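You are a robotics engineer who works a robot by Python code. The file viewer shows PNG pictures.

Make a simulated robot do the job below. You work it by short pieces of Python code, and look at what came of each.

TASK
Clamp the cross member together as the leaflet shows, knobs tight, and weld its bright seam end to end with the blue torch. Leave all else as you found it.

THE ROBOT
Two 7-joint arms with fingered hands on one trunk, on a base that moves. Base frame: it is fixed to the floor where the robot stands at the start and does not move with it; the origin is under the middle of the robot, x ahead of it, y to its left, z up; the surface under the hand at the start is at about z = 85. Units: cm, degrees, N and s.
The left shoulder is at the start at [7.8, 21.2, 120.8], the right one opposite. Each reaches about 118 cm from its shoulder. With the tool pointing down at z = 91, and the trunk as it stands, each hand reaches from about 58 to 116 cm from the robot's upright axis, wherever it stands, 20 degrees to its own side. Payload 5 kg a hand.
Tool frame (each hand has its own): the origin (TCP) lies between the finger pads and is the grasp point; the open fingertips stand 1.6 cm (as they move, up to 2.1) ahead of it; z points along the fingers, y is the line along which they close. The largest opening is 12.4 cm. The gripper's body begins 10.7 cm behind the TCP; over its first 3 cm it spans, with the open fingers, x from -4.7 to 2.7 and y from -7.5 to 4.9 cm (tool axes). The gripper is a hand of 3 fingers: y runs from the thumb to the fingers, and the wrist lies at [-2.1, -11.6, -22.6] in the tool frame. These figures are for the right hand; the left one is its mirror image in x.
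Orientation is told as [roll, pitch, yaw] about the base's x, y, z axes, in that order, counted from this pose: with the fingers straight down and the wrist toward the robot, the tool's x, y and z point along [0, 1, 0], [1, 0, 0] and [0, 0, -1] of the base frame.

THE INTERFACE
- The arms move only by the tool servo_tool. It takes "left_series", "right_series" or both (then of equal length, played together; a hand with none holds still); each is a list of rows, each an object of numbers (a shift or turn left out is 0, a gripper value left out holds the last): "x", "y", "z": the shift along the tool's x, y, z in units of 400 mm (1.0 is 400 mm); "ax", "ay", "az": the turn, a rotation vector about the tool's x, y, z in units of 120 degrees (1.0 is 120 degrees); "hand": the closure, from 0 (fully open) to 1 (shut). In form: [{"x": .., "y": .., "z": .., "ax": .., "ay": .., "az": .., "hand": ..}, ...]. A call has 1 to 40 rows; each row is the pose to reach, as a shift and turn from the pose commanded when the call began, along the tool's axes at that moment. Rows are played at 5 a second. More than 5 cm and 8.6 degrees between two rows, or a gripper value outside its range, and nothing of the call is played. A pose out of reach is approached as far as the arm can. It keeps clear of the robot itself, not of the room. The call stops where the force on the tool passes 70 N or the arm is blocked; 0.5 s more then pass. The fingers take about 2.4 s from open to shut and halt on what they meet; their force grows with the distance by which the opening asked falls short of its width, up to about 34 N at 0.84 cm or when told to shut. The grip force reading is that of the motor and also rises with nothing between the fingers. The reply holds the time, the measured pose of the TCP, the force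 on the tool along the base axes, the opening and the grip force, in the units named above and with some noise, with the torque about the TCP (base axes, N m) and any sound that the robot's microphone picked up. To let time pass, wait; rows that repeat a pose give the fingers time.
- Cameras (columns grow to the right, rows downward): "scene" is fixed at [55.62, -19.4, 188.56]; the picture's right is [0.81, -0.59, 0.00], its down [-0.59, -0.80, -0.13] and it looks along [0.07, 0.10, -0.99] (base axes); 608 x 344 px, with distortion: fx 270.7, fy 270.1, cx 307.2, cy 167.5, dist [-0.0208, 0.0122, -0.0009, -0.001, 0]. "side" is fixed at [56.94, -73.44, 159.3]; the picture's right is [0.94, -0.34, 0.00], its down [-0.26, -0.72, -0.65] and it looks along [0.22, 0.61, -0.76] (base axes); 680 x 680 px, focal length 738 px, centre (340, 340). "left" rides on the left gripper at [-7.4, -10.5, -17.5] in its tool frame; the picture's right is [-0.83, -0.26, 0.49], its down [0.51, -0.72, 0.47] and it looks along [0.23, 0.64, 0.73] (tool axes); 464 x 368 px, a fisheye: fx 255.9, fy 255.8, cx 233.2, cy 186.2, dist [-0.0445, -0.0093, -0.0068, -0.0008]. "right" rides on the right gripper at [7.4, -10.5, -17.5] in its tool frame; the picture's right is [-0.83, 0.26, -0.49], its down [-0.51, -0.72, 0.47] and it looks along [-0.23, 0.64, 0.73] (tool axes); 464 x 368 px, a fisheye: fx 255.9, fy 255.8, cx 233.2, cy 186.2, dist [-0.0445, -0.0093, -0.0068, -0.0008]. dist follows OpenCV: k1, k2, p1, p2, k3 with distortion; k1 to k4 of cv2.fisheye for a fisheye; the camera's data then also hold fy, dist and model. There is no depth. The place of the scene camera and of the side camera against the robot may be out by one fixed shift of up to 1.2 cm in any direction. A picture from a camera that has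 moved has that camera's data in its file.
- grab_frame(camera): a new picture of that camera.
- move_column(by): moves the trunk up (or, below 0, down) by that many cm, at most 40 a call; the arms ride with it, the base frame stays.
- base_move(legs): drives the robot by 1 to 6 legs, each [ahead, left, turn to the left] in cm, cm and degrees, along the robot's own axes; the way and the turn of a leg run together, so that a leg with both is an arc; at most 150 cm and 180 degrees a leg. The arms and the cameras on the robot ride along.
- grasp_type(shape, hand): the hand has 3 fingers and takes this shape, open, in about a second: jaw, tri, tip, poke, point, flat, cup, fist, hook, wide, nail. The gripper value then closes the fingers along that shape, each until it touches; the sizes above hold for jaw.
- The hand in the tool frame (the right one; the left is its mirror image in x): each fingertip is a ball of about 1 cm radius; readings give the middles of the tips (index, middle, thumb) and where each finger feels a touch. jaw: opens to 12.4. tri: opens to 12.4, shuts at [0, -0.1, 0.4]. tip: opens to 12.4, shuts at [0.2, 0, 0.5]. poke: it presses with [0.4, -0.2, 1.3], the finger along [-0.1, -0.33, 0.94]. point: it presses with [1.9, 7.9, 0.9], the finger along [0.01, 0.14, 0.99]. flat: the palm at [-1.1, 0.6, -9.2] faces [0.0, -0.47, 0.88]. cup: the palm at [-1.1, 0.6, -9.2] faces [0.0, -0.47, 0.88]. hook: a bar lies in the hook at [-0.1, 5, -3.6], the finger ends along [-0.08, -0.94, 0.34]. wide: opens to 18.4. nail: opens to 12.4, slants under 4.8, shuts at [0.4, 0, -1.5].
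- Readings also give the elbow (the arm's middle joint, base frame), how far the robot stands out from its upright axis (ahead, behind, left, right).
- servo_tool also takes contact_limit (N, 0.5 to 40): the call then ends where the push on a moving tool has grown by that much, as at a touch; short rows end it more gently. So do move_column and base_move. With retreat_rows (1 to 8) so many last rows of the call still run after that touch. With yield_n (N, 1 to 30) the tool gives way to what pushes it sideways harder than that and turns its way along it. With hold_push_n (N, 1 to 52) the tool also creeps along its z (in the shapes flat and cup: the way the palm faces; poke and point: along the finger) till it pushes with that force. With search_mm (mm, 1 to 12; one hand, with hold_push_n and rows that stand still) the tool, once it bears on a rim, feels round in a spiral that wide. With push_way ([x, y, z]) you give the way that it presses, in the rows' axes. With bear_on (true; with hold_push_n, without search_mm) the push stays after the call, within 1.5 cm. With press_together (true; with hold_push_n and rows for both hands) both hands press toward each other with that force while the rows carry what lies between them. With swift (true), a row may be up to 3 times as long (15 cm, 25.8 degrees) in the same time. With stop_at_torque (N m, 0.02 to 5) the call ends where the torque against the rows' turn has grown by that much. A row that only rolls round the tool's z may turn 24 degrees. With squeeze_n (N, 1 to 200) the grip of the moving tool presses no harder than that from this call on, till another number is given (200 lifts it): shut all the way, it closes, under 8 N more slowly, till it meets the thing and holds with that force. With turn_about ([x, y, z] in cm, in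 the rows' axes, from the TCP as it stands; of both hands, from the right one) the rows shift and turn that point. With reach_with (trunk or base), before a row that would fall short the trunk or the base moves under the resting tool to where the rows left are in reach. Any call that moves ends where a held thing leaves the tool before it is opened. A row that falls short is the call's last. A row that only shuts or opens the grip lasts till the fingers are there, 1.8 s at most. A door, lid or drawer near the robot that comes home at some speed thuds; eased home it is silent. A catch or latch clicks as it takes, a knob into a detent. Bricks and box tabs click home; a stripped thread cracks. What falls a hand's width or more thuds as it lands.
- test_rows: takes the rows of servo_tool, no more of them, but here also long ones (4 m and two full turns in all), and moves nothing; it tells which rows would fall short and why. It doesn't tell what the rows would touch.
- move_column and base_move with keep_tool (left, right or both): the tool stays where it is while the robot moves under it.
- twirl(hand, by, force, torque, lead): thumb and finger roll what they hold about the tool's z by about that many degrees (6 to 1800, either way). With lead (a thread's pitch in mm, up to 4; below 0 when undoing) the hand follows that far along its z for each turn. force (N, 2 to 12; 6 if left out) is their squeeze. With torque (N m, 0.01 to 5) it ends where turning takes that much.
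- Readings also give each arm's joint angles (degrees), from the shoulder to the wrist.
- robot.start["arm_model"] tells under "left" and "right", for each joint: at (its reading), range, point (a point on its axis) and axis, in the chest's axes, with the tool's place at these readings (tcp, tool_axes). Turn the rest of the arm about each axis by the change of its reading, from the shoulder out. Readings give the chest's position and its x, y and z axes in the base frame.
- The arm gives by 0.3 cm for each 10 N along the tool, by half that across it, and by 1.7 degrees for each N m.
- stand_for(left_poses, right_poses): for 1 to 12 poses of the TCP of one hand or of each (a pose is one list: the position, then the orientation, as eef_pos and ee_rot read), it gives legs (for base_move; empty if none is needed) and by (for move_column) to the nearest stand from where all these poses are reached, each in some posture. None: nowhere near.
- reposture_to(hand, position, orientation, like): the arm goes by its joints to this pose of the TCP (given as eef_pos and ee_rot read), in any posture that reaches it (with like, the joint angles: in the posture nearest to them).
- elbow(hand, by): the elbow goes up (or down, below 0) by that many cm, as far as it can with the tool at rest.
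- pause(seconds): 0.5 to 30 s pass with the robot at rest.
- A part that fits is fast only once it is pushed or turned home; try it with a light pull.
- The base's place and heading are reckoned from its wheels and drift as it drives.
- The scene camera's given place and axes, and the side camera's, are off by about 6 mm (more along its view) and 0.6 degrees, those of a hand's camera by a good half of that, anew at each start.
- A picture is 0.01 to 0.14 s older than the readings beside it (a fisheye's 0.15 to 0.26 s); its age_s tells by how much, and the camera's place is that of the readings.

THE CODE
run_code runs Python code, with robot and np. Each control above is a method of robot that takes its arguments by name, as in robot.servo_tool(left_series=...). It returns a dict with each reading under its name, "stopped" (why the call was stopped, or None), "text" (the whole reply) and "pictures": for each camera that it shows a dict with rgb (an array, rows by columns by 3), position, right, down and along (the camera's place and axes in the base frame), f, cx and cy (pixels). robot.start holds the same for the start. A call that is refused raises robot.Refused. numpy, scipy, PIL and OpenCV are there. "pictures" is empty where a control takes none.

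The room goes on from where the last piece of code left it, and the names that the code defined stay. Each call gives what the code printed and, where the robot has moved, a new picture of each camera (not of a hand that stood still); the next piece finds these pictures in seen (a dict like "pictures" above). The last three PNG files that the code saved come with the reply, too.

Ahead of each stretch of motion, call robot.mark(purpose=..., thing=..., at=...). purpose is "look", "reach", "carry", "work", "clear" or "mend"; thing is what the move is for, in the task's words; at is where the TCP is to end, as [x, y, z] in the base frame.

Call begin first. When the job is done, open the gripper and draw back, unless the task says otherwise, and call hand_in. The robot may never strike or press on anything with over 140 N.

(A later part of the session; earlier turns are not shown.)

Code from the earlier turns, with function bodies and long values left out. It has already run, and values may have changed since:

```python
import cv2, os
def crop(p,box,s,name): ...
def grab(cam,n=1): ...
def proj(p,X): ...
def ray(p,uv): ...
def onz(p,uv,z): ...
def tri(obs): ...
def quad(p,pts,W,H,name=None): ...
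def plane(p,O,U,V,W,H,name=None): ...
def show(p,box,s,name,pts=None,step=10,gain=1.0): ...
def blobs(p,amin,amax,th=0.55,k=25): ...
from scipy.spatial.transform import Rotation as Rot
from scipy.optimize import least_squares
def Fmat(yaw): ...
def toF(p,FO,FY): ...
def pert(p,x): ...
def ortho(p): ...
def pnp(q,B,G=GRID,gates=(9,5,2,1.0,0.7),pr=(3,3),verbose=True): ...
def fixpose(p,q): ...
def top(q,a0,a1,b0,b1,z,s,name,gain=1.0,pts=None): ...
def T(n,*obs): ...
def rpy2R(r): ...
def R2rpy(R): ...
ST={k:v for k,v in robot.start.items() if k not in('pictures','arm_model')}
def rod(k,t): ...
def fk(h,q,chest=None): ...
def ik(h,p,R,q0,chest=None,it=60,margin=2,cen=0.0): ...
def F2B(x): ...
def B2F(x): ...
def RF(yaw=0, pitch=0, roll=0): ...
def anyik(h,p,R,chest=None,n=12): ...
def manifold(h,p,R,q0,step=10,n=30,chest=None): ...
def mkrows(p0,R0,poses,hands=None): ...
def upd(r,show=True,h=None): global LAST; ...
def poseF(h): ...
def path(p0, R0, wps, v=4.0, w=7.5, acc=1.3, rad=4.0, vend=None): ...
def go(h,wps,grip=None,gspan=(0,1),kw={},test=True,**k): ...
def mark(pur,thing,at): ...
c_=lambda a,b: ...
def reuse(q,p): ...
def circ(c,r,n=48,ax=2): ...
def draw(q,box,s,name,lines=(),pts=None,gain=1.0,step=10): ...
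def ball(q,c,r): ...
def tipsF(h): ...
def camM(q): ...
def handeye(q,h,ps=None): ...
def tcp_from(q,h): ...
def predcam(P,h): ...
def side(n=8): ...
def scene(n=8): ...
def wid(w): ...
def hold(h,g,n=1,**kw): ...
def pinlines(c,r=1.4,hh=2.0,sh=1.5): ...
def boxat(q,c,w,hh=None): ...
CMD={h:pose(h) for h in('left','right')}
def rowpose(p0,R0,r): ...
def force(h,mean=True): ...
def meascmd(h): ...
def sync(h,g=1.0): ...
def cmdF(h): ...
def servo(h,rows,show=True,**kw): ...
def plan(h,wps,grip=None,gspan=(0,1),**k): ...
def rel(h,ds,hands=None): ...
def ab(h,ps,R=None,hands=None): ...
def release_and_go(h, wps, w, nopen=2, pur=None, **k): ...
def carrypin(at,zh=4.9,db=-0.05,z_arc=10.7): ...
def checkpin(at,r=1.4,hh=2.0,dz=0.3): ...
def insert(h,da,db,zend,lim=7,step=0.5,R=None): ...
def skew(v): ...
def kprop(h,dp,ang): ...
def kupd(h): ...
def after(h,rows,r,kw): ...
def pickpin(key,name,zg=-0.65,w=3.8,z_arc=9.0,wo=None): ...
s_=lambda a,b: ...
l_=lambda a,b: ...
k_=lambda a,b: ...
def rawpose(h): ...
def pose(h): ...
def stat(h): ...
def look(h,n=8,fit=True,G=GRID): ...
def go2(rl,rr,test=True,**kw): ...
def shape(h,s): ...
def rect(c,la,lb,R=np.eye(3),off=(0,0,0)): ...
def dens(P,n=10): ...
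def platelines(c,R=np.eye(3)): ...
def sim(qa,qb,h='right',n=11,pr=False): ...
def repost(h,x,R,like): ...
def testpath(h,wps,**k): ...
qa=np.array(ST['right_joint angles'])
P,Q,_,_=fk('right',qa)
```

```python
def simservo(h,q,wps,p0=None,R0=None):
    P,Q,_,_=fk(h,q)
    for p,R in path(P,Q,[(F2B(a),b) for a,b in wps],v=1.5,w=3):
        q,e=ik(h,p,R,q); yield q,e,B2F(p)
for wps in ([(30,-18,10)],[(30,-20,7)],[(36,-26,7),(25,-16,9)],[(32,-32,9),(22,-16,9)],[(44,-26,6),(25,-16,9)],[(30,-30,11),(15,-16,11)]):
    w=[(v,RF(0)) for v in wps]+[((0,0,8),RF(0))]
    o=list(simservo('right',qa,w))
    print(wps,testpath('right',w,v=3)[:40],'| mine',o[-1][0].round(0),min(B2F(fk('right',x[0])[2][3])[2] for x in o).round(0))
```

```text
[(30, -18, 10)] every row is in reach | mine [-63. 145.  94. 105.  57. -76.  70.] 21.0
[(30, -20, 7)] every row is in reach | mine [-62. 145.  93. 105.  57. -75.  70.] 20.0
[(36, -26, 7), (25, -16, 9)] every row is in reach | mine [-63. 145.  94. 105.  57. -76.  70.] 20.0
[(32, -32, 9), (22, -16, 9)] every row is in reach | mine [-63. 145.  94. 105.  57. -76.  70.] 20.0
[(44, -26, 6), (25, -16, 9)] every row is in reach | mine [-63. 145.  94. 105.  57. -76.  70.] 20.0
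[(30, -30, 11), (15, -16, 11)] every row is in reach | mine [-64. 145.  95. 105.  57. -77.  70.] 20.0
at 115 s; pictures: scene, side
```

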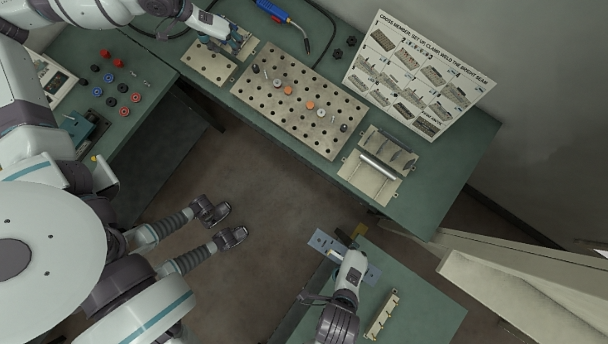

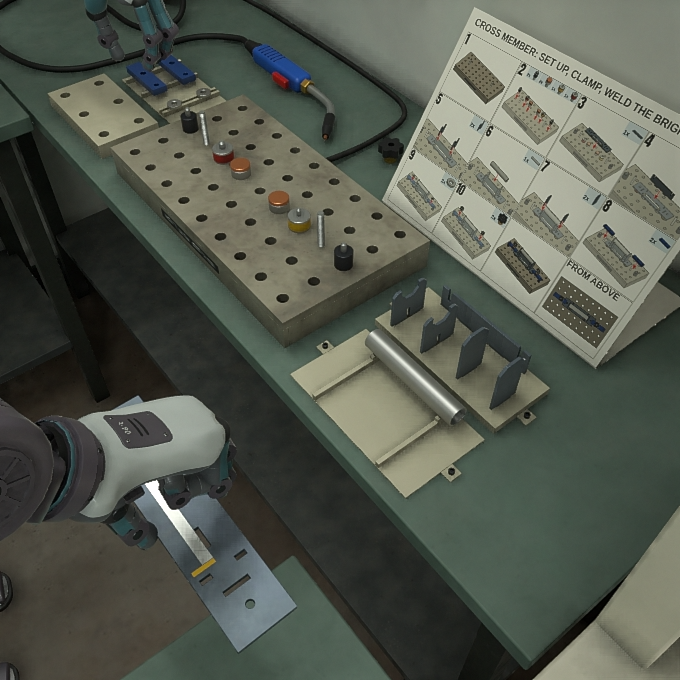

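```python
for wps in ([(30,-18,10)],[(30,-20,7)],[(36,-26,7),(25,-16,9)],[(32,-32,9),(22,-16,9)],[(44,-26,6),(25,-16,9)],[(30,-30,11),(15,-16,11)]):
    w=[(v,RF(0)) for v in wps]+[((0,0,8),RF(0)),((-15,0,8),RF(0))]
    print(wps,testpath('right',w,v=3)[:90])
for qs in ([26,67,22,132,73,-83,15],[33,59,20,132,70,-91,12]):
  for wps in ([(30,-18,11)],[(32,-32,11),(22,-16,11)],[(42,-24,11),(25,-16,11)]):
    w=[(v,RF(0)) for v in wps]+[((0,0,8),RF(0))]
    o=list(simservo('right',np.array(qs,float),w)); print(qs,wps)
    for x in o[::6]: print('    ',x[2].round(0),x[0].round(0),B2F(fk('right',x[0])[2][3]).round(0))
```

```text
[(30, -18, 10)] every row is in reach
[(30, -20, 7)] every row is in reach
[(36, -26, 7), (25, -16, 9)] every row is in reach
[(32, -32, 9), (22, -16, 9)] every row is in reach
[(44, -26, 6), (25, -16, 9)] every row is in reach
[(30, -30, 11), (15, -16, 11)] every row is in reach
[26, 67, 22, 132, 73, -83, 15] [(30, -18, 11)]
     [ 43. -36.  11.] [ 29.  69.  18. 132.  73. -81.  17.] [ 55. -86.  14.]
     [ 38. -29.  11.] [ 57.  66. -13. 130.  66. -83.  26.] [ 56. -77.  15.]
     [ 33. -21.  11.] [ 70.  53. -25. 126.  58. -91.  29.] [ 54. -66.  10.]
     [ 26. -16.  11.] [ 77.  43. -33. 122.  51. -95.  33.] [ 50. -57.   8.]
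     [ 18. -11.  10.] [ 81.  33. -40. 119.  44. -98.  37.] [ 45. -50.   7.]
     [11. -6.  9.] [ 85.  24. -46. 113.  39. -99.  40.] [ 39. -44.   7.]
     [ 3. -2.  8.] [ 88.  15. -50. 105.  34. -98.  42.] [ 33. -39.   8.]
[26, 67, 22, 132, 73, -83, 15] [(32, -32, 11), (22, -16, 11)]
     [ 43. -36.  11.] [ 27.  68.  20. 133.  73. -82.  17.] [ 55. -86.  14.]
     [ 35. -33.  11.] [ 49.  70.  -6. 138.  67. -82.  31.] [ 57. -80.  16.]
     [ 29. -27.  11.] [ 66.  56. -23. 136.  59. -93.  36.] [ 54. -69.  11.]
     [ 24. -20.  11.] [ 76.  45. -32. 129.  52. -97.  37.] [ 50. -59.   8.]
     [ 18. -13.  10.] [ 81.  35. -39. 122.  46. -99.  38.] [ 46. -51.   8.]
     [11. -8. 10.] [  84.   26.  -45.  115.   40. -100.   41.] [ 40. -45.   7.]
     [ 4. -3.  9.] [ 87.  17. -50. 107.  35. -98.  42.] [ 34. -40.   8.]
[26, 67, 22, 132, 73, -83, 15] [(42, -24, 11), (25, -16, 11)]
     [ 44. -35.  11.] [ 29.  69.  18. 131.  73. -81.  16.] [ 55. -86.  15.]
     [ 42. -27.  11.] [ 57.  66. -12. 124.  68. -81.  20.] [ 56. -77.  15.]
     [ 36. -21.  11.] [ 69.  56. -22. 123.  60. -88.  25.] [ 54. -68.  11.]
     [ 28. -18.  11.] [ 75.  46. -30. 124.  53. -94.  31.] [ 51. -60.   9.]
     [ 21. -13.  10.] [ 80.  36. -37. 121.  47. -98.  36.] [ 47. -52.   8.]
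     [13. -8. 10.] [ 84.  27. -44. 116.  40. -99.  39.] [ 41. -46.   7.]
     [ 6. -4.  9.] [ 87.  18. -49. 108.  35. -98.  41.] [ 35. -41.   8.]
[33, 59, 20, 132, 70, -91, 12] [(30, -18, 11)]
     [ 43. -35.  11.] [ 35.  60.  17. 132.  69. -90.  14.] [ 53. -82.   8.]
     [ 38. -28.  11.] [ 54.  57.  -6. 130.  63. -92.  22.] [ 54. -74.   9.]
     [ 32. -21.  11.] [ 67.  48. -19. 126.  55. -96.  26.] [ 51. -64.   7.]
     [ 26. -16.  11.] [ 74.  39. -28. 122.  48. -99.  29.] [ 47. -56.   6.]
     [ 18. -11.  10.] [  78.   30.  -35.  119.   41. -101.   33.] [ 43. -49.   5.]
     [11. -6.  9.] [  82.   21.  -42.  113.   36. -101.   36.] [ 37. -44.   5.]
     [ 3. -2.  8.] [  85.   13.  -47.  105.   31. -100.   39.] [ 31. -39.   6.]
[33, 59, 20, 132, 70, -91, 12] [(32, -32, 11), (22, -16, 11)]
     [ 43. -36.  11.] [ 34.  59.  18. 133.  69. -91.  14.] [ 53. -83.   8.]
     [ 34. -33.  11.] [ 49.  59.  -1. 138.  64. -93.  27.] [ 54. -76.   8.]
     [ 28. -26.  11.] [ 64.  49. -18. 135.  56. -99.  32.] [ 51. -66.   6.]
     [ 24. -19.  11.] [  73.   39.  -28.  128.   49. -102.   33.] [ 48. -57.   5.]
     [ 17. -13.  10.] [  78.   30.  -36.  121.   42. -102.   35.] [ 43. -50.   5.]
     [10. -7.  9.] [  82.   22.  -42.  114.   36. -102.   38.] [ 37. -44.   5.]
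     [ 3. -2.  8.] [  85.   13.  -47.  105.   31. -100.   39.] [ 32. -39.   6.]
[33, 59, 20, 132, 70, -91, 12] [(42, -24, 11), (25, -16, 11)]
     [ 44. -35.  11.] [ 36.  60.  17. 131.  69. -90.  13.] [ 53. -82.   8.]
     [ 42. -26.  11.] [ 55.  58.  -5. 124.  64. -90.  17.] [ 54. -74.   9.]
     [ 36. -21.  11.] [ 65.  50. -16. 123.  57. -94.  22.] [ 52. -66.   7.]
     [ 28. -17.  11.] [ 72.  41. -25. 124.  50. -99.  28.] [ 49. -58.   6.]
     [ 20. -13.  10.] [  77.   33.  -33.  121.   44. -101.   33.] [ 44. -51.   5.]
     [13. -8. 10.] [  81.   24.  -40.  116.   37. -102.   36.] [ 39. -46.   5.]
     [ 6. -4.  9.] [  84.   16.  -45.  108.   32. -101.   38.] [ 33. -41.   6.]
at 115 s; pictures: scene, side
```

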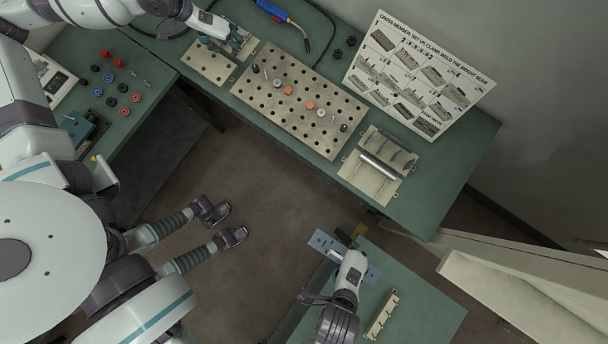

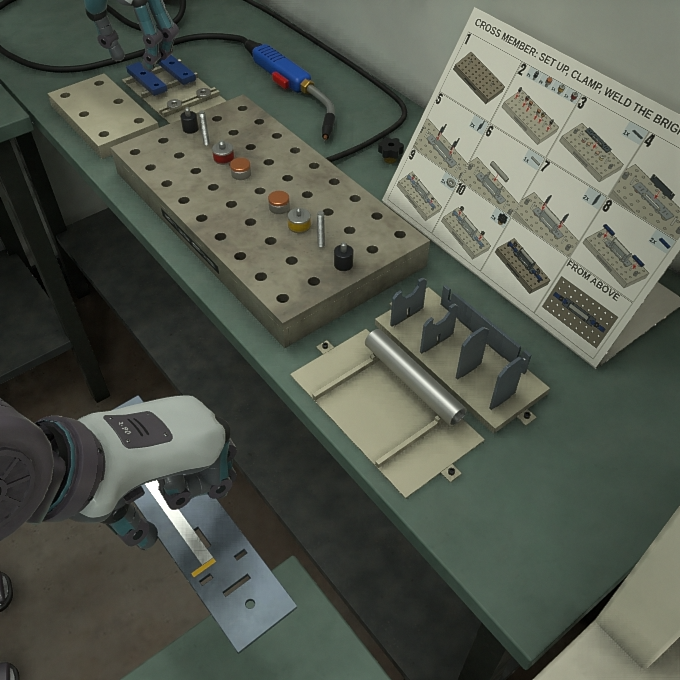

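```python
mark('carry','base plate',(36,-26,10))
go('right',[((36,-26,9.5),RF(0))],acc=0.6,v=2.5)
print(ST['right_fingertips'])
qa=np.array(ST['right_joint angles']);P,Q,_,_=fk('right',qa)
for q in manifold('right',P,Q,qa,step=20,n=7): print('    ',q.round(0),B2F(fk('right',q)[2][3]).round(0))
```

```text
| right_touch: [[-0.01, 2.9, 0.53], -, [0.0, -2.89, 0.45]] | right joints allow a turn about the tool's z of: [130.0, -210.0]
right t=118.0 F[ 36.07 -25.94   9.52] rpy[ 0.1 -0.2  0.2] force(F)[-0.53 -0.67 -6.8 ] tq[-0.04 -0.03  0.01] w=4.68 g=31.9 q=[-1, 115, 23, 129, 72, -39, 48] elbF[ 56. -75.  47.]
[[0.0, 3.48, 0.47], [-1.32, -0.24, -7.1], [-0.01, -3.56, 0.4]]
     [  7. 147.  -3. 129.  36.  -8. 100.] [ 42. -65.  66.]
     [  7. 145.  -2. 129.  46.  -9.  89.] [ 43. -66.  66.]
     [  7. 141.   1. 129.  58. -13.  75.] [ 45. -68.  64.]
     [  7. 134.   5. 129.  67. -19.  63.] [ 49. -70.  60.]
     [  4. 124.  12. 129.  71. -29.  54.] [ 53. -73.  54.]
     [ -1. 115.  23. 129.  72. -39.  48.] [ 56. -75.  47.]
     [-11. 109.  36. 129.  72. -46.  44.] [ 58. -76.  42.]
     [-23. 105.  50. 129.  71. -52.  42.] [ 59. -76.  38.]
     [-36. 103.  65. 129.  70. -55.  40.] [ 59. -76.  35.]
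     [-49. 102.  79. 129.  70. -58.  39.] [ 59. -76.  33.]
     [-62. 102.  94. 129.  69. -61.  38.] [ 59. -76.  31.]
at 118 s; pictures: scene, right, side
```

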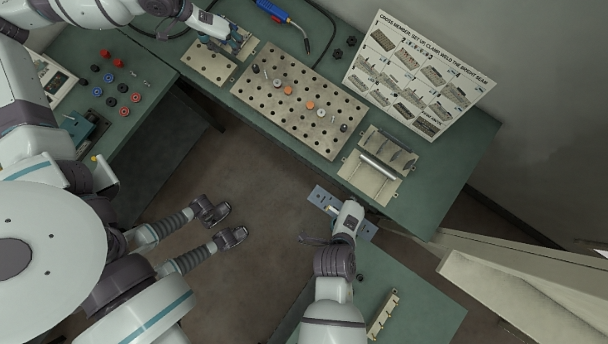

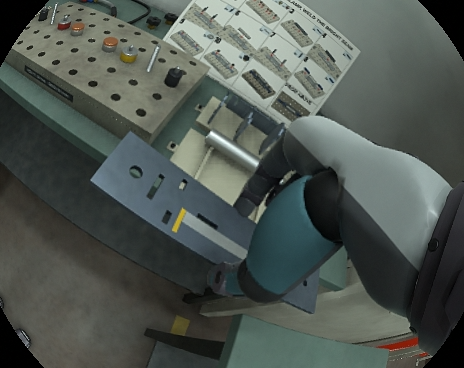

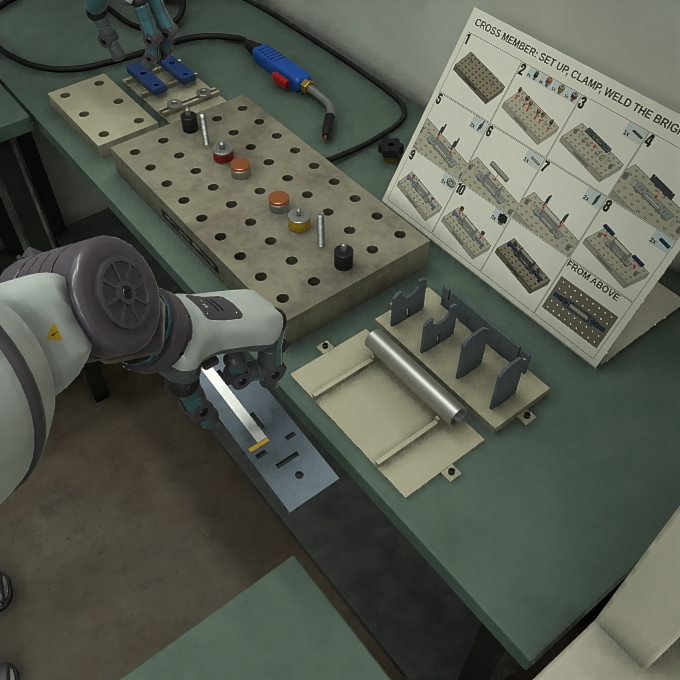

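```python
o=list(simservo('right',np.array([17,74,26,132,76,-75,17.]),[((36,-26,9.5),RF(0))]));print('mine',o[-1][0].round(0),'real',qa)
o=list(simservo('right',np.array([7,111,20,123,86,-43,31.]),[((44,-37,11),RF(0))]));print('mine',o[-1][0].round(0),'real 17,74,26')
for qs in ([7,134,5,129,67,-19,63],[7,141,1,129,58,-13,75]):
    for A in [(42,-42,11),(44,-40,11),(46,-42,11)]:
        o=list(simservo('right',np.array(qs,float),[(A,RF(0))])); q1=o[-1][0]; print(qs,A,q1.round(0))
        if qs[1]==134:
            M=manifold('right',F2B(A),RF(0),q1,step=22,n=9)
            for q in M: print('        ',q.round(0),B2F(fk('right',q)[2][3]).round(0))
```

```text
mine [ -0. 116.  21. 129.  72. -38.  49.] real [ -1.4 115.   22.8 128.8  72.1 -39.1  47.9]
mine [ 20.  71.  26. 132.  75. -78.  16.] real 17,74,26
[7, 134, 5, 129, 67, -19, 63] (42, -42, 11) [ 30. 143. -31. 139.  71.  -0.  49.]
         [ 30. 143. -31. 139. -69.  -0. 189.] [ 41. -82.  68.]
         [ 30. 143. -31. 139. -53.  -0. 173.] [ 41. -82.  68.]
         [ 30. 143. -31. 139. -38.  -0. 157.] [ 41. -82.  68.]
         [ 30. 143. -31. 139. -22.  -0. 142.] [ 41. -82.  68.]
         [ 30. 143. -31. 139.  -7.  -0. 126.] [ 41. -82.  68.]
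         [ 30. 143. -31. 139.   9.  -0. 111.] [ 41. -82.  68.]
         [ 30. 143. -31. 139.  25.  -0.  95.] [ 41. -82.  68.]
         [ 30. 143. -31. 139.  40.  -0.  80.] [ 41. -82.  68.]
         [ 30. 143. -31. 139.  56.  -0.  64.] [ 41. -82.  68.]
         [ 30. 143. -31. 139.  71.  -0.  49.] [ 41. -82.  68.]
         [ 30. 143. -31. 139.  87.  -0.  33.] [ 41. -82.  68.]
         [ 30. 143. -31. 139. 102.  -0.  17.] [ 41. -82.  68.]
         [ 30. 143. -31. 139. 118.   0.   2.] [ 41. -82.  68.]
         [ 30. 143. -31. 139. 133.   0. -14.] [ 41. -82.  68.]
         [ 30. 143. -31. 139. 149.   0. -29.] [ 41. -82.  68.]
         [ 30. 143. -31. 139. 165.   0. -45.] [ 41. -82.  68.]
         [ 30. 143. -31. 139. 180.   0. -60.] [ 41. -82.  68.]
         [ 30. 143. -31. 139. 196.   0. -76.] [ 41. -82.  68.]
         [ 30. 143. -31. 139. 211.   0. -91.] [ 41. -82.  68.]
[7, 134, 5, 129, 67, -19, 63] (44, -40, 11) [ 25. 145. -29. 135.  67.   4.  54.]
         [ 24. 147. -30. 135.  76.   6.  46.] [ 40. -77.  69.]
         [ 25. 145. -29. 135.  67.   4.  54.] [ 41. -78.  69.]
         [ 26. 144. -29. 135.  51.   3.  69.] [ 41. -79.  68.]
         [ 27. 143. -29. 135.  36.   2.  85.] [ 41. -79.  68.]
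         [ 27. 143. -29. 135.  20.   2. 100.] [ 42. -80.  67.]
         [ 27. 142. -29. 135.   4.   2. 116.] [ 42. -80.  67.]
         [ 27. 142. -29. 135. -11.   2. 131.] [ 42. -80.  67.]
         [ 28. 141. -29. 135. -27.   2. 147.] [ 42. -80.  67.]
         [ 28. 141. -29. 135. -42.   2. 162.] [ 42. -81.  67.]
         [ 28. 140. -28. 135. -52.   3. 172.] [ 43. -81.  66.]
[7, 134, 5, 129, 67, -19, 63] (46, -42, 11) [ 27. 145. -34. 134.  53.   7.  65.]
         [ 25. 147. -34. 134.  64.   9.  55.] [ 39. -78.  69.]
         [ 27. 145. -34. 134.  53.   7.  65.] [ 40. -79.  69.]
         [ 28. 143. -33. 134.  38.   5.  80.] [ 41. -81.  68.]
         [ 29. 142. -33. 134.  22.   4.  96.] [ 42. -81.  67.]
         [ 30. 141. -33. 134.   6.   4. 111.] [ 42. -82.  67.]
         [ 31. 140. -33. 134. -10.   4. 126.] [ 42. -83.  66.]
         [ 32. 139. -33. 134. -25.   5. 142.] [ 43. -83.  66.]
         [ 33. 138. -33. 134. -41.   5. 157.] [ 43. -84.  65.]
         [ 35. 136. -33. 134. -57.   7. 172.] [ 44. -85.  64.]
[7, 141, 1, 129, 58, -13, 75] (42, -42, 11) [ 30. 143. -31. 139.  53.  -0.  67.]
[7, 141, 1, 129, 58, -13, 75] (44, -40, 11) [ 26. 144. -29. 135.  54.   3.  67.]
[7, 141, 1, 129, 58, -13, 75] (46, -42, 11) [ 27. 145. -34. 134.  53.   7.  66.]
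at 118 s; pictures: none, as the robot has not moved
```

```python
def run(q,wps,h='right',v=3.0):
    P,Q,_,_=fk(h,q); out=[]
    for p,R in path(P,Q,[(F2B(a),b) for a,b in wps],v=v,w=5,acc=v):
        q,e=ik(h,p,R,q,it=12); out.append(np.r_[q,e,B2F(fk(h,q)[2][3])])
    return np.array(out)
import time; t0=time.time(); res=[]
rs=np.random.default_rng(1)
while time.time()-t0<100:
    v1=np.array([rs.uniform(30,52),rs.uniform(-50,-28),rs.uniform(6,26)]); v2=np.array([rs.uniform(22,52),rs.uniform(-48,-20),rs.uniform(6,26)])
    o=run(qa,[(v1,RF(0)),(v2,RF(0)),((28,-18,12),RF(0))])
    if o[-1,1]<80 and o[:,7].max()<.2:
        L=np.linalg.norm(v1-[36,-26,9.5])+np.linalg.norm(v2-v1)+np.linalg.norm(v2-[28,-18,12])
        res.append((o[:,10].min(),L,v1.round(0),v2.round(0),o[-1,:7].round(0),o[:,3].max(),np.abs(o[:,5]).min()))
print(len(res))
res.sort(key=lambda r:-r[0]+r[1]*.1)
for r in res[:15]: print(r)
```

```text
651
(np.float64(11.861153660303032), np.float64(44.88895679478155), array([ 44., -37.,  19.]), array([ 31., -26.,  12.]), array([ 79.,  49., -35., 124.,  56., -92.,  35.]), np.float64(133.2629795989694), np.float64(42.174118700342206))
(np.float64(12.032719307218187), np.float64(46.66247975516656), array([ 48., -35.,  16.]), array([ 39., -37.,  15.]), array([ 80.,  50., -35., 124.,  56., -92.,  35.]), np.float64(135.71459805642414), np.float64(41.53690051697038))
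(np.float64(11.799301575076981), np.float64(44.50816003949294), array([ 43., -36.,  12.]), array([ 36., -40.,  12.]), array([ 79.,  49., -34., 124.,  56., -92.,  34.]), np.float64(141.93779907182437), np.float64(41.96666011468198))
(np.float64(11.879200208070742), np.float64(45.447334522984136), array([ 38., -43.,  12.]), array([ 39., -34.,  14.]), array([ 79.,  49., -35., 124.,  56., -92.,  35.]), np.float64(142.0), np.float64(42.64962857106602))
(np.float64(10.881822811896157), np.float64(35.668048649187845), array([ 40., -37.,  14.]), array([ 37., -31.,  12.]), array([ 78.,  48., -33., 124.,  55., -94.,  34.]), np.float64(135.33858466887057), np.float64(42.529640910443035))
(np.float64(10.879248209341966), np.float64(35.84699419326286), array([ 39., -38.,  10.]), array([ 39., -35.,  11.]), array([ 78.,  48., -33., 124.,  55., -94.,  34.]), np.float64(137.9405408931068), np.float64(42.276589292213245))
(np.float64(11.190171274518633), np.float64(39.209286949138516), array([ 39., -38.,   9.]), array([ 34., -34.,  16.]), array([ 78.,  49., -33., 124.,  56., -93.,  34.]), np.float64(139.08822429122714), np.float64(42.226428809638435))
(np.float64(11.086591520271995), np.float64(38.39335172982897), array([ 38., -40.,  11.]), array([ 33., -24.,  10.]), array([ 78.,  48., -33., 124.,  56., -93.,  34.]), np.float64(140.1777228600822), np.float64(42.48549883241579))
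(np.float64(11.564860610017547), np.float64(43.51590068027375), array([ 39., -39.,  14.]), array([ 37., -29.,  22.]), array([ 79.,  49., -34., 124.,  56., -93.,  34.]), np.float64(137.49351010240497), np.float64(42.82984894718011))
(np.float64(12.17326422967571), np.float64(49.64284068045195), array([ 42., -38.,  15.]), array([ 23., -29.,  20.]), array([ 80.,  50., -35., 124.,  56., -92.,  35.]), np.float64(139.88859283477686), np.float64(42.64098184289112))
(np.float64(12.639907915632321), np.float64(54.326445550323925), array([ 38., -40.,  19.]), array([ 46., -37.,  20.]), array([ 80.,  50., -36., 124.,  57., -91.,  35.]), np.float64(138.25640249807705), np.float64(42.787695111412866))
(np.float64(11.619611952341714), np.float64(44.13146861729762), array([ 49., -34.,  13.]), array([ 38., -24.,   7.]), array([ 79.,  49., -34., 124.,  56., -93.,  34.]), np.float64(128.4624511125162), np.float64(40.95747980487431))
(np.float64(11.649088247449356), np.float64(44.59270505833571), array([ 37., -39.,   8.]), array([ 23., -24.,  18.]), array([ 79.,  49., -34., 124.,  56., -92.,  34.]), np.float64(141.42790956490964), np.float64(42.18393238720999))
(np.float64(12.396624499148999), np.float64(52.283149767602865), array([ 41., -33.,  16.]), array([ 42., -44.,  18.]), array([ 80.,  50., -36., 124.,  57., -91.,  35.]), np.float64(138.00114576052212), np.float64(42.40134696643498))
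(np.float64(11.450052372553984), np.float64(43.04869103545458), array([ 41., -39.,  12.]), array([ 42., -40.,  14.]), array([ 79.,  49., -34., 124.,  56., -93.,  34.]), np.float64(136.83128857556125), np.float64(42.48896675392926))
at 118 s; pictures: none, as the robot has not moved
```

```python
mark('mend','base plate',(41,-38,12))
go('right',[((41,-38,12),RF(0))],acc=0.6,v=2.5)
ez=B2F(ST['right_elbow'])[2]
if ST['right_joint angles'][1]<88 and ez>13: upd(robot.elbow(hand='right',by=float(12.0-ez)),h='right')
qa=np.array(ST['right_joint angles'])
for d in (0,-4,-8):
    P,Q,_,_=fk('right',qa); q1,e=ik('right',P,Q,qa+[d,-d*.7,-d*.5,0,0,0,0])
    o=run(q1,[((34,-25,12),RF(0))],v=2); print(q1.round(0),o[-1].round(0),o[:,10].min().round(0))
```

```text
| right_touch: [[0.01, 2.89, 0.45], -, [-0.03, -2.89, 0.37]] | right joints allow a turn about the tool's z of: [140.0, -50.0]
right t=120.3 F[ 41.16 -38.03  11.84] rpy[-0.2 -0.1  0.1] force(F)[-0.98  0.21 -6.2 ] tq[-0.03  0.05 -0.03] w=4.68 g=31.9 q=[19, 72, 26, 136, 74, -78, 20] elbF[ 55. -88.  17.]
  | right_touch: [[0.05, 2.85, 0.46], -, [0.05, -2.89, 0.41]]
right t=121.1 F[ 41.19 -38.01  11.83] rpy[-0.1 -0.1  0.1] force(F)[-0.47 -0.16 -7.  ] tq[ 0.   -0.06  0.03] w=4.68 g=31.5 q=[25, 67, 23, 136, 73, -84, 19] elbF[ 54. -87.  13.]
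[ 25.  67.  23. 136.  73. -84.  19.] [ 68.  60. -22. 129.  62. -88.  30.   0.  55. -70.  13.] 13.0
[ 23.  69.  24. 136.  74. -81.  20.] [ 68.  61. -24. 129.  63. -87.  31.   0.  56. -70.  14.] 14.0
[ 19.  72.  26. 136.  75. -79.  20.] [ -1. 118.  25. 129.  74. -40.  51.   0.  55. -73.  50.] 21.0
at 121 s; pictures: scene, right, side
```

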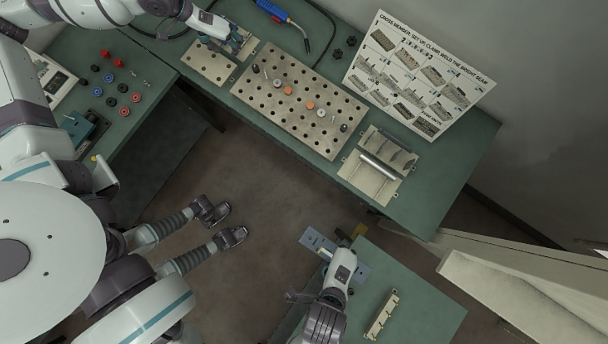

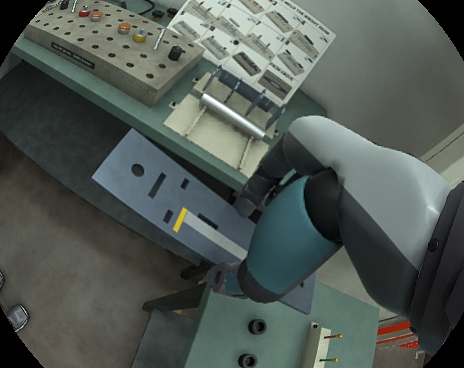

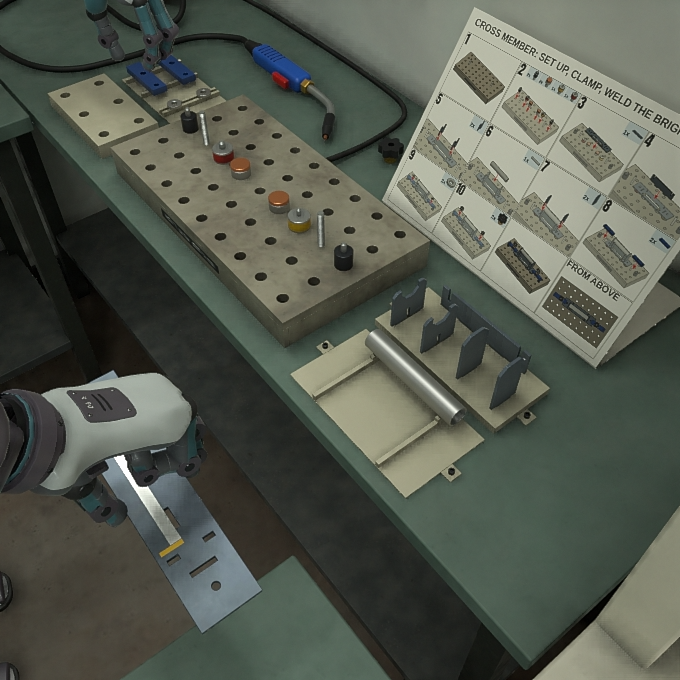

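```python
upd(robot.elbow(hand='right',by=-2.5),h='right')
mark('carry','base plate',(33,-24,12))
go('right',[((33,-24,12.5),RF(0))],acc=0.7,v=2.5)
if ST['right_joint angles'][1]<75:
    upd(robot.elbow(hand='right',by=20),h='right')
print(ST['right_fingertips'])
q=look('right'); s=side()
pv,Rv=tcp_from(q,'right')
draw(q,(70,110,350,335),5,'a.png',platelines(pv+[0,0,-0.17]),gain=1.3);
draw(s,boxat(s,pv,130),5,'b.png',platelines(pv+[0,0,-0.17]),gain=1.5);
```

```text
| right_touch: [[0.01, 2.86, 0.48], -, [-0.02, -2.85, 0.39]]
right t=122.0 F[ 41.14 -38.06  11.84] rpy[-0.2  0.   0.1] force(F)[-0.35  0.22 -6.5 ] tq[ 0.01 -0.01  0.01] w=4.68 g=32.2 q=[28, 65, 22, 136, 72, -86, 18] elbF[ 54. -86.  11.]
  | right_touch: [[0.04, 2.93, 0.49], -, [-0.02, -2.88, 0.35]] | right joints allow a turn about the tool's z of: [140.0, -210.0]
right t=124.2 F[ 33.13 -24.12  12.49] rpy[-0.1  0.1  0.1] force(F)[ 0.19  0.25 -6.  ] tq[0.04 0.05 0.02] w=4.68 g=31.7 q=[69, 55, -21, 128, 61, -92, 29] elbF[ 54. -67.  11.]
  | right_touch: [[0.04, 2.98, 0.45], -, [-0.11, -2.74, 0.44]]
right t=127.0 F[ 33.13 -24.11  12.46] rpy[-0.1  0.1  0.1] force(F)[-0.22 -0.03 -6.6 ] tq[ 0.   -0.02  0.01] w=4.68 g=31.8 q=[116, 73, -81, 128, 70, -66, 41] elbF[ 59. -72.  31.]
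[[0.0, 3.48, 0.47], [-1.32, -0.24, -7.1], [-0.1, -3.6, 0.37]]
n 32 rms 0.07 x [-0.19  0.08  0.01 -0.1  -0.25  0.13]
vision TCP [ 33.   -24.04  12.48] minus reading [-0.13  0.07  0.02] rot [-0.1  -0.25  0.13]
at 127 s; pictures: scene, right, side, a.png, b.png
```

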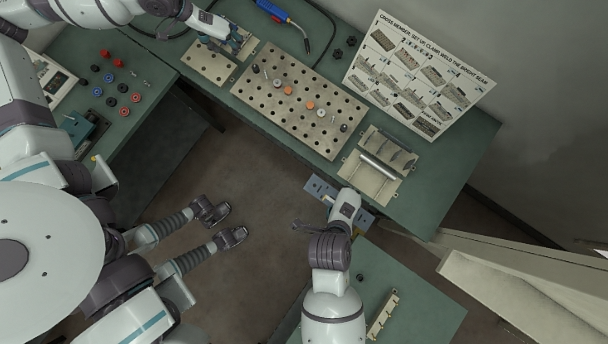

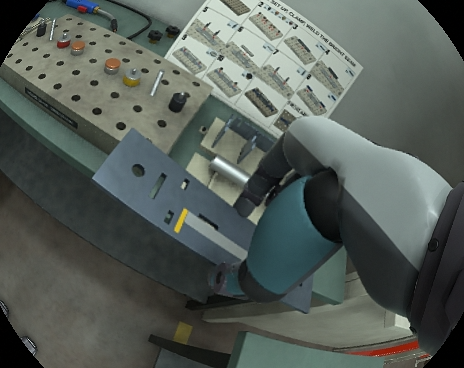

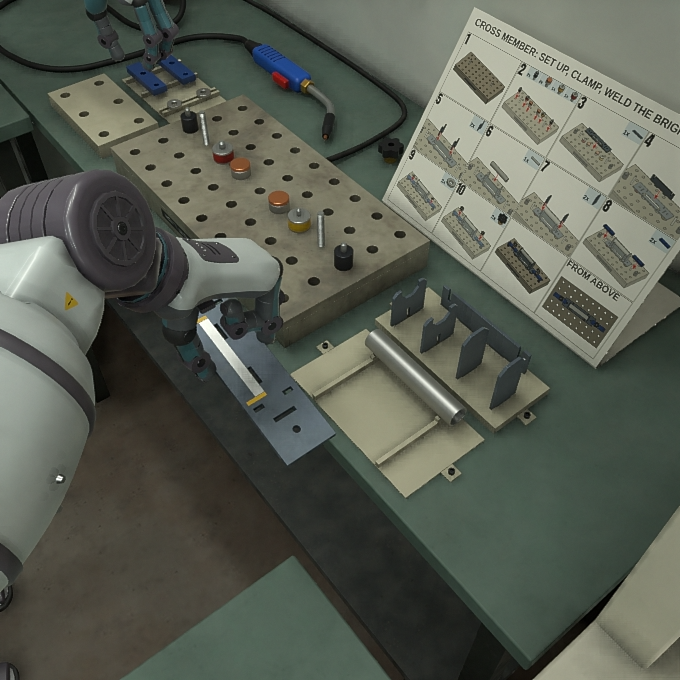

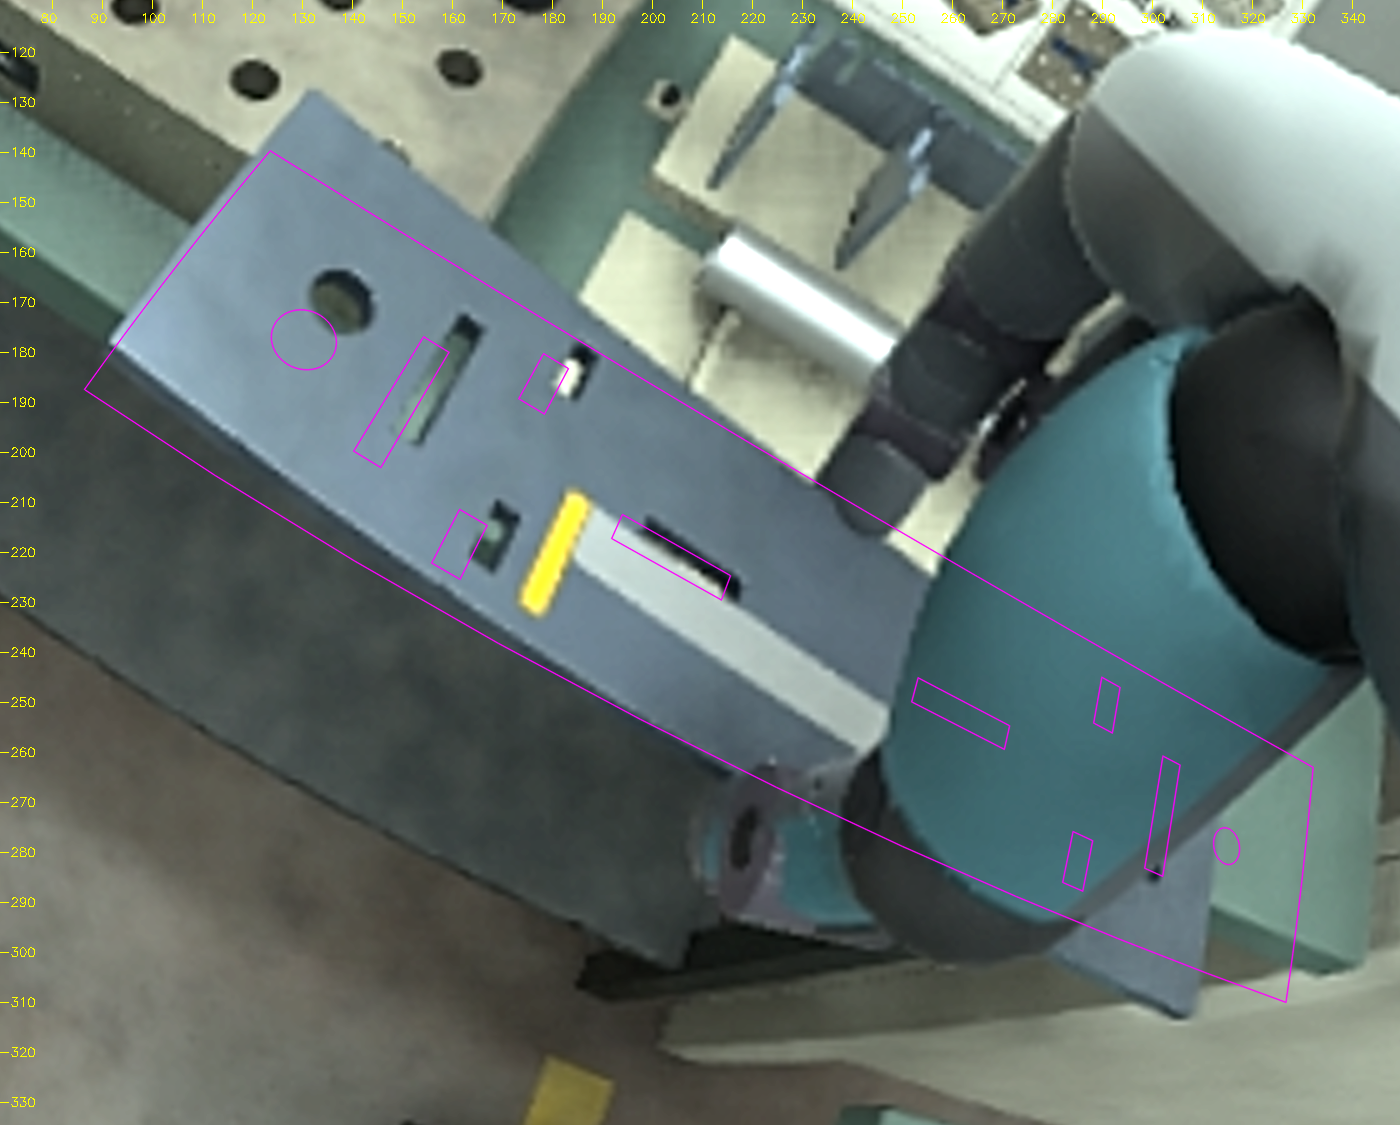

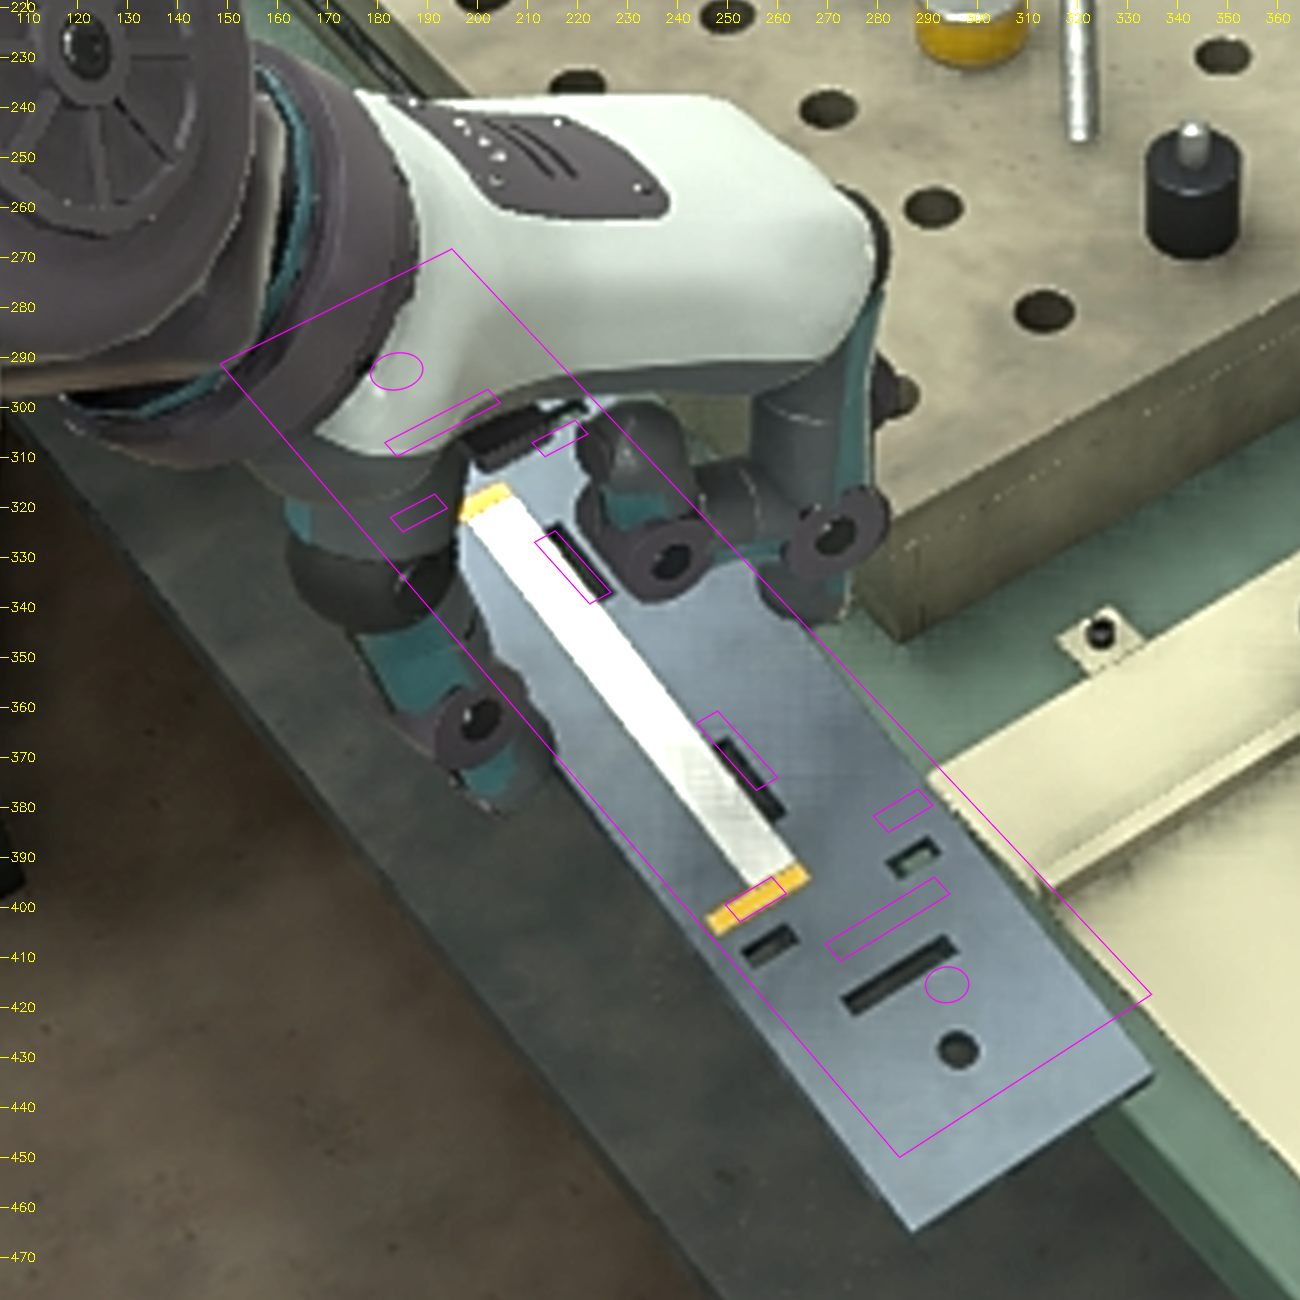

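```python
def mkpose(x,base=None):
    R=Rot.from_rotvec(np.radians(x[3:])).as_matrix()
    if base is None: return np.array(x[:3]),R
    return base[0]+x[:3],R@base[1]
def fitpts(obs,base):
    f=lambda x:np.concatenate([(proj(cam,mkpose(x,base)[0]+np.array(X)@mkpose(x,base)[1].T)-np.array(uv)).ravel() for cam,X,uv in obs])
    s=least_squares(f,np.zeros(6)); print('rms',s.fun.std().round(2)); return mkpose(s.x,base)
def zoomed(box,s): return lambda a,b:(box[0]+a/s-.5,box[1]+b/s-.5)
zq=zoomed((70,110),5); zs=zoomed(boxat(s,pv,130),5)
obs=[(q,[(-10,0,0),(-12.5,2.85,0),(-12.5,-2.85,0),(12.5,-2.85,0),(-8.1,0,0),(-6.2,-1.7,0)],[zq(341,302),zq(313,88),zq(109,341),zq(1193,1014),zq(440,380),zq(496,537)]),
     (s,[(10,0,0),(12.5,2.85,0),(12.5,-2.85,0),(8.1,0,0),(6.2,1.7,0),(6.2,-1.7,0)],[zs(958,1049),zs(1154,1070),zs(912,1232),zs(899,975),zs(913,858),zs(769,946)])]
pp=fitpts(obs,(pv,np.eye(3)))
def pp_(p): return f"{p[0]} rot {np.degrees(Rot.from_matrix(p[1]).as_rotvec())}"
print(pp_(pp),'in hand',Rv.T@(pp[0]-pv))
from scipy.ndimage import map_coordinates,gaussian_filter
def edgefit(cams,loops,base,rng=(2.5,1.5,1.0),masks=None,prior=(1,1,1,5,5,5),sp=0.25,thr=3.0,closed=True,vis=None):
    X=[];Tn=[]
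    for l in loops:
        l=np.array(l,float); n=len(l) if (closed and len(l)>2) else len(l)-1
        for i in range(n):
            a,b=l[i],l[(i+1)%len(l)]; d=np.linalg.norm(b-a); k=max(1,int(d/sp))
            if d<sp*.6 and i%2: continue
            for j in range(k): X.append(a+(b-a)*(j+.5)/k); Tn.append((b-a)/d)
    X=np.array(X);Tn=np.array(Tn); cur=base; G=[gaussian_filter(np.sqrt(c['rgb'].astype(float)*128),(.5,.5,0)) for c in cams]
    x=np.zeros(6)
    for r in rng:
        data=[]
        for ci,(c,g) in enumerate(zip(cams,G)):
            W=cur[0]+X@cur[1].T; uv=proj(c,W); t=proj(c,W+.05*Tn@cur[1].T)-uv; t/=np.linalg.norm(t,axis=1,keepdims=True); nr=np.c_[-t[:,1],t[:,0]]
            ok=(uv[:,0]>3)&(uv[:,1]>3)&(uv[:,0]<g.shape[1]-4)&(uv[:,1]<g.shape[0]-4)
            if masks and masks[ci] is not None: ok&=masks[ci](uv,X)
            ss=np.arange(-r-.5,r+.51,.1); P=uv[:,None]+ss[None,:,None]*nr[:,None]
            I=np.stack([map_coordinates(g[...,k],[P[...,1],P[...,0]],order=3,mode='nearest') for k in range(3)],-1)
            gr=np.linalg.norm(I[:,10:]-I[:,:-10],axis=2); j=gr.argmax(1); m=gr.max(1); d=ss[5:-5][j]
            ok&=(m>thr)&(j>0)&(j<gr.shape[1]-1)
            data.append((c,X[ok],nr[ok],uv[ok]+d[ok,None]*nr[ok],np.minimum(m[ok]/10,1)))
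        def f(x):
            p,R=mkpose(x,base)
            return np.concatenate([((proj(c,p+Xo@R.T)-tg)*n).sum(1)*w/0.3 for c,Xo,n,tg,w in data]+[x/np.array(prior)])
        sl=least_squares(f,x,loss='cauchy'); x=sl.x; cur=mkpose(x,base)
    print('edges',[len(d[1]) for d in data],'med',np.median(np.abs(sl.fun[:-6])).round(2)*.3,'->',pp_(cur))
    return cur
def tf(p,loops): return [p[0]+np.array(l)@p[1].T for l in loops]
PLM=platelines((0,0,0))+[rect((0,0,0),.5,2.2,off=(sg*5.25,-1.32,0)) for sg in(-1,1)]
def handmask(side):
    poly=np.array([(205,262),(240,258),(252,215),(233,208),(240,180),(290,110),(464,120),(464,368),(400,320),(335,255),(280,303),(208,298)],np.int32)
    if side=='left': poly=np.c_[466-poly[:,0],poly[:,1]].astype(np.int32)
    m=np.zeros((368,464),np.uint8); cv2.fillPoly(m,[poly],1); m=cv2.dilate(m,np.ones((5,5)))
    return lambda uv,X:m[np.clip(uv[:,1].astype(int),0,367),np.clip(uv[:,0].astype(int),0,463)]==0
pp=edgefit([q,s],PLM,pp,masks=[handmask('right'),lambda uv,X:X[:,0]>2])
print('in hand',Rv.T@(pp[0]-pv))
draw(q,(70,110,350,335),5,'a.png',tf(pp,PLM),gain=1.3);
draw(s,boxat(s,pv,130),5,'b.png',tf(pp,PLM),gain=1.5);
```

```text
rms 0.23
[ 33.22 -24.04  12.02] rot [ 0.35 11.19  0.49] in hand [-0.22  0.01  0.46]
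edges [228, 207] med 0.20400000000000001 -> [ 33.22 -24.04  12.01] rot [ 0.27 11.28  0.6 ]
in hand [-0.22  0.01  0.47]
at 127 s; pictures: a.png, b.png
```

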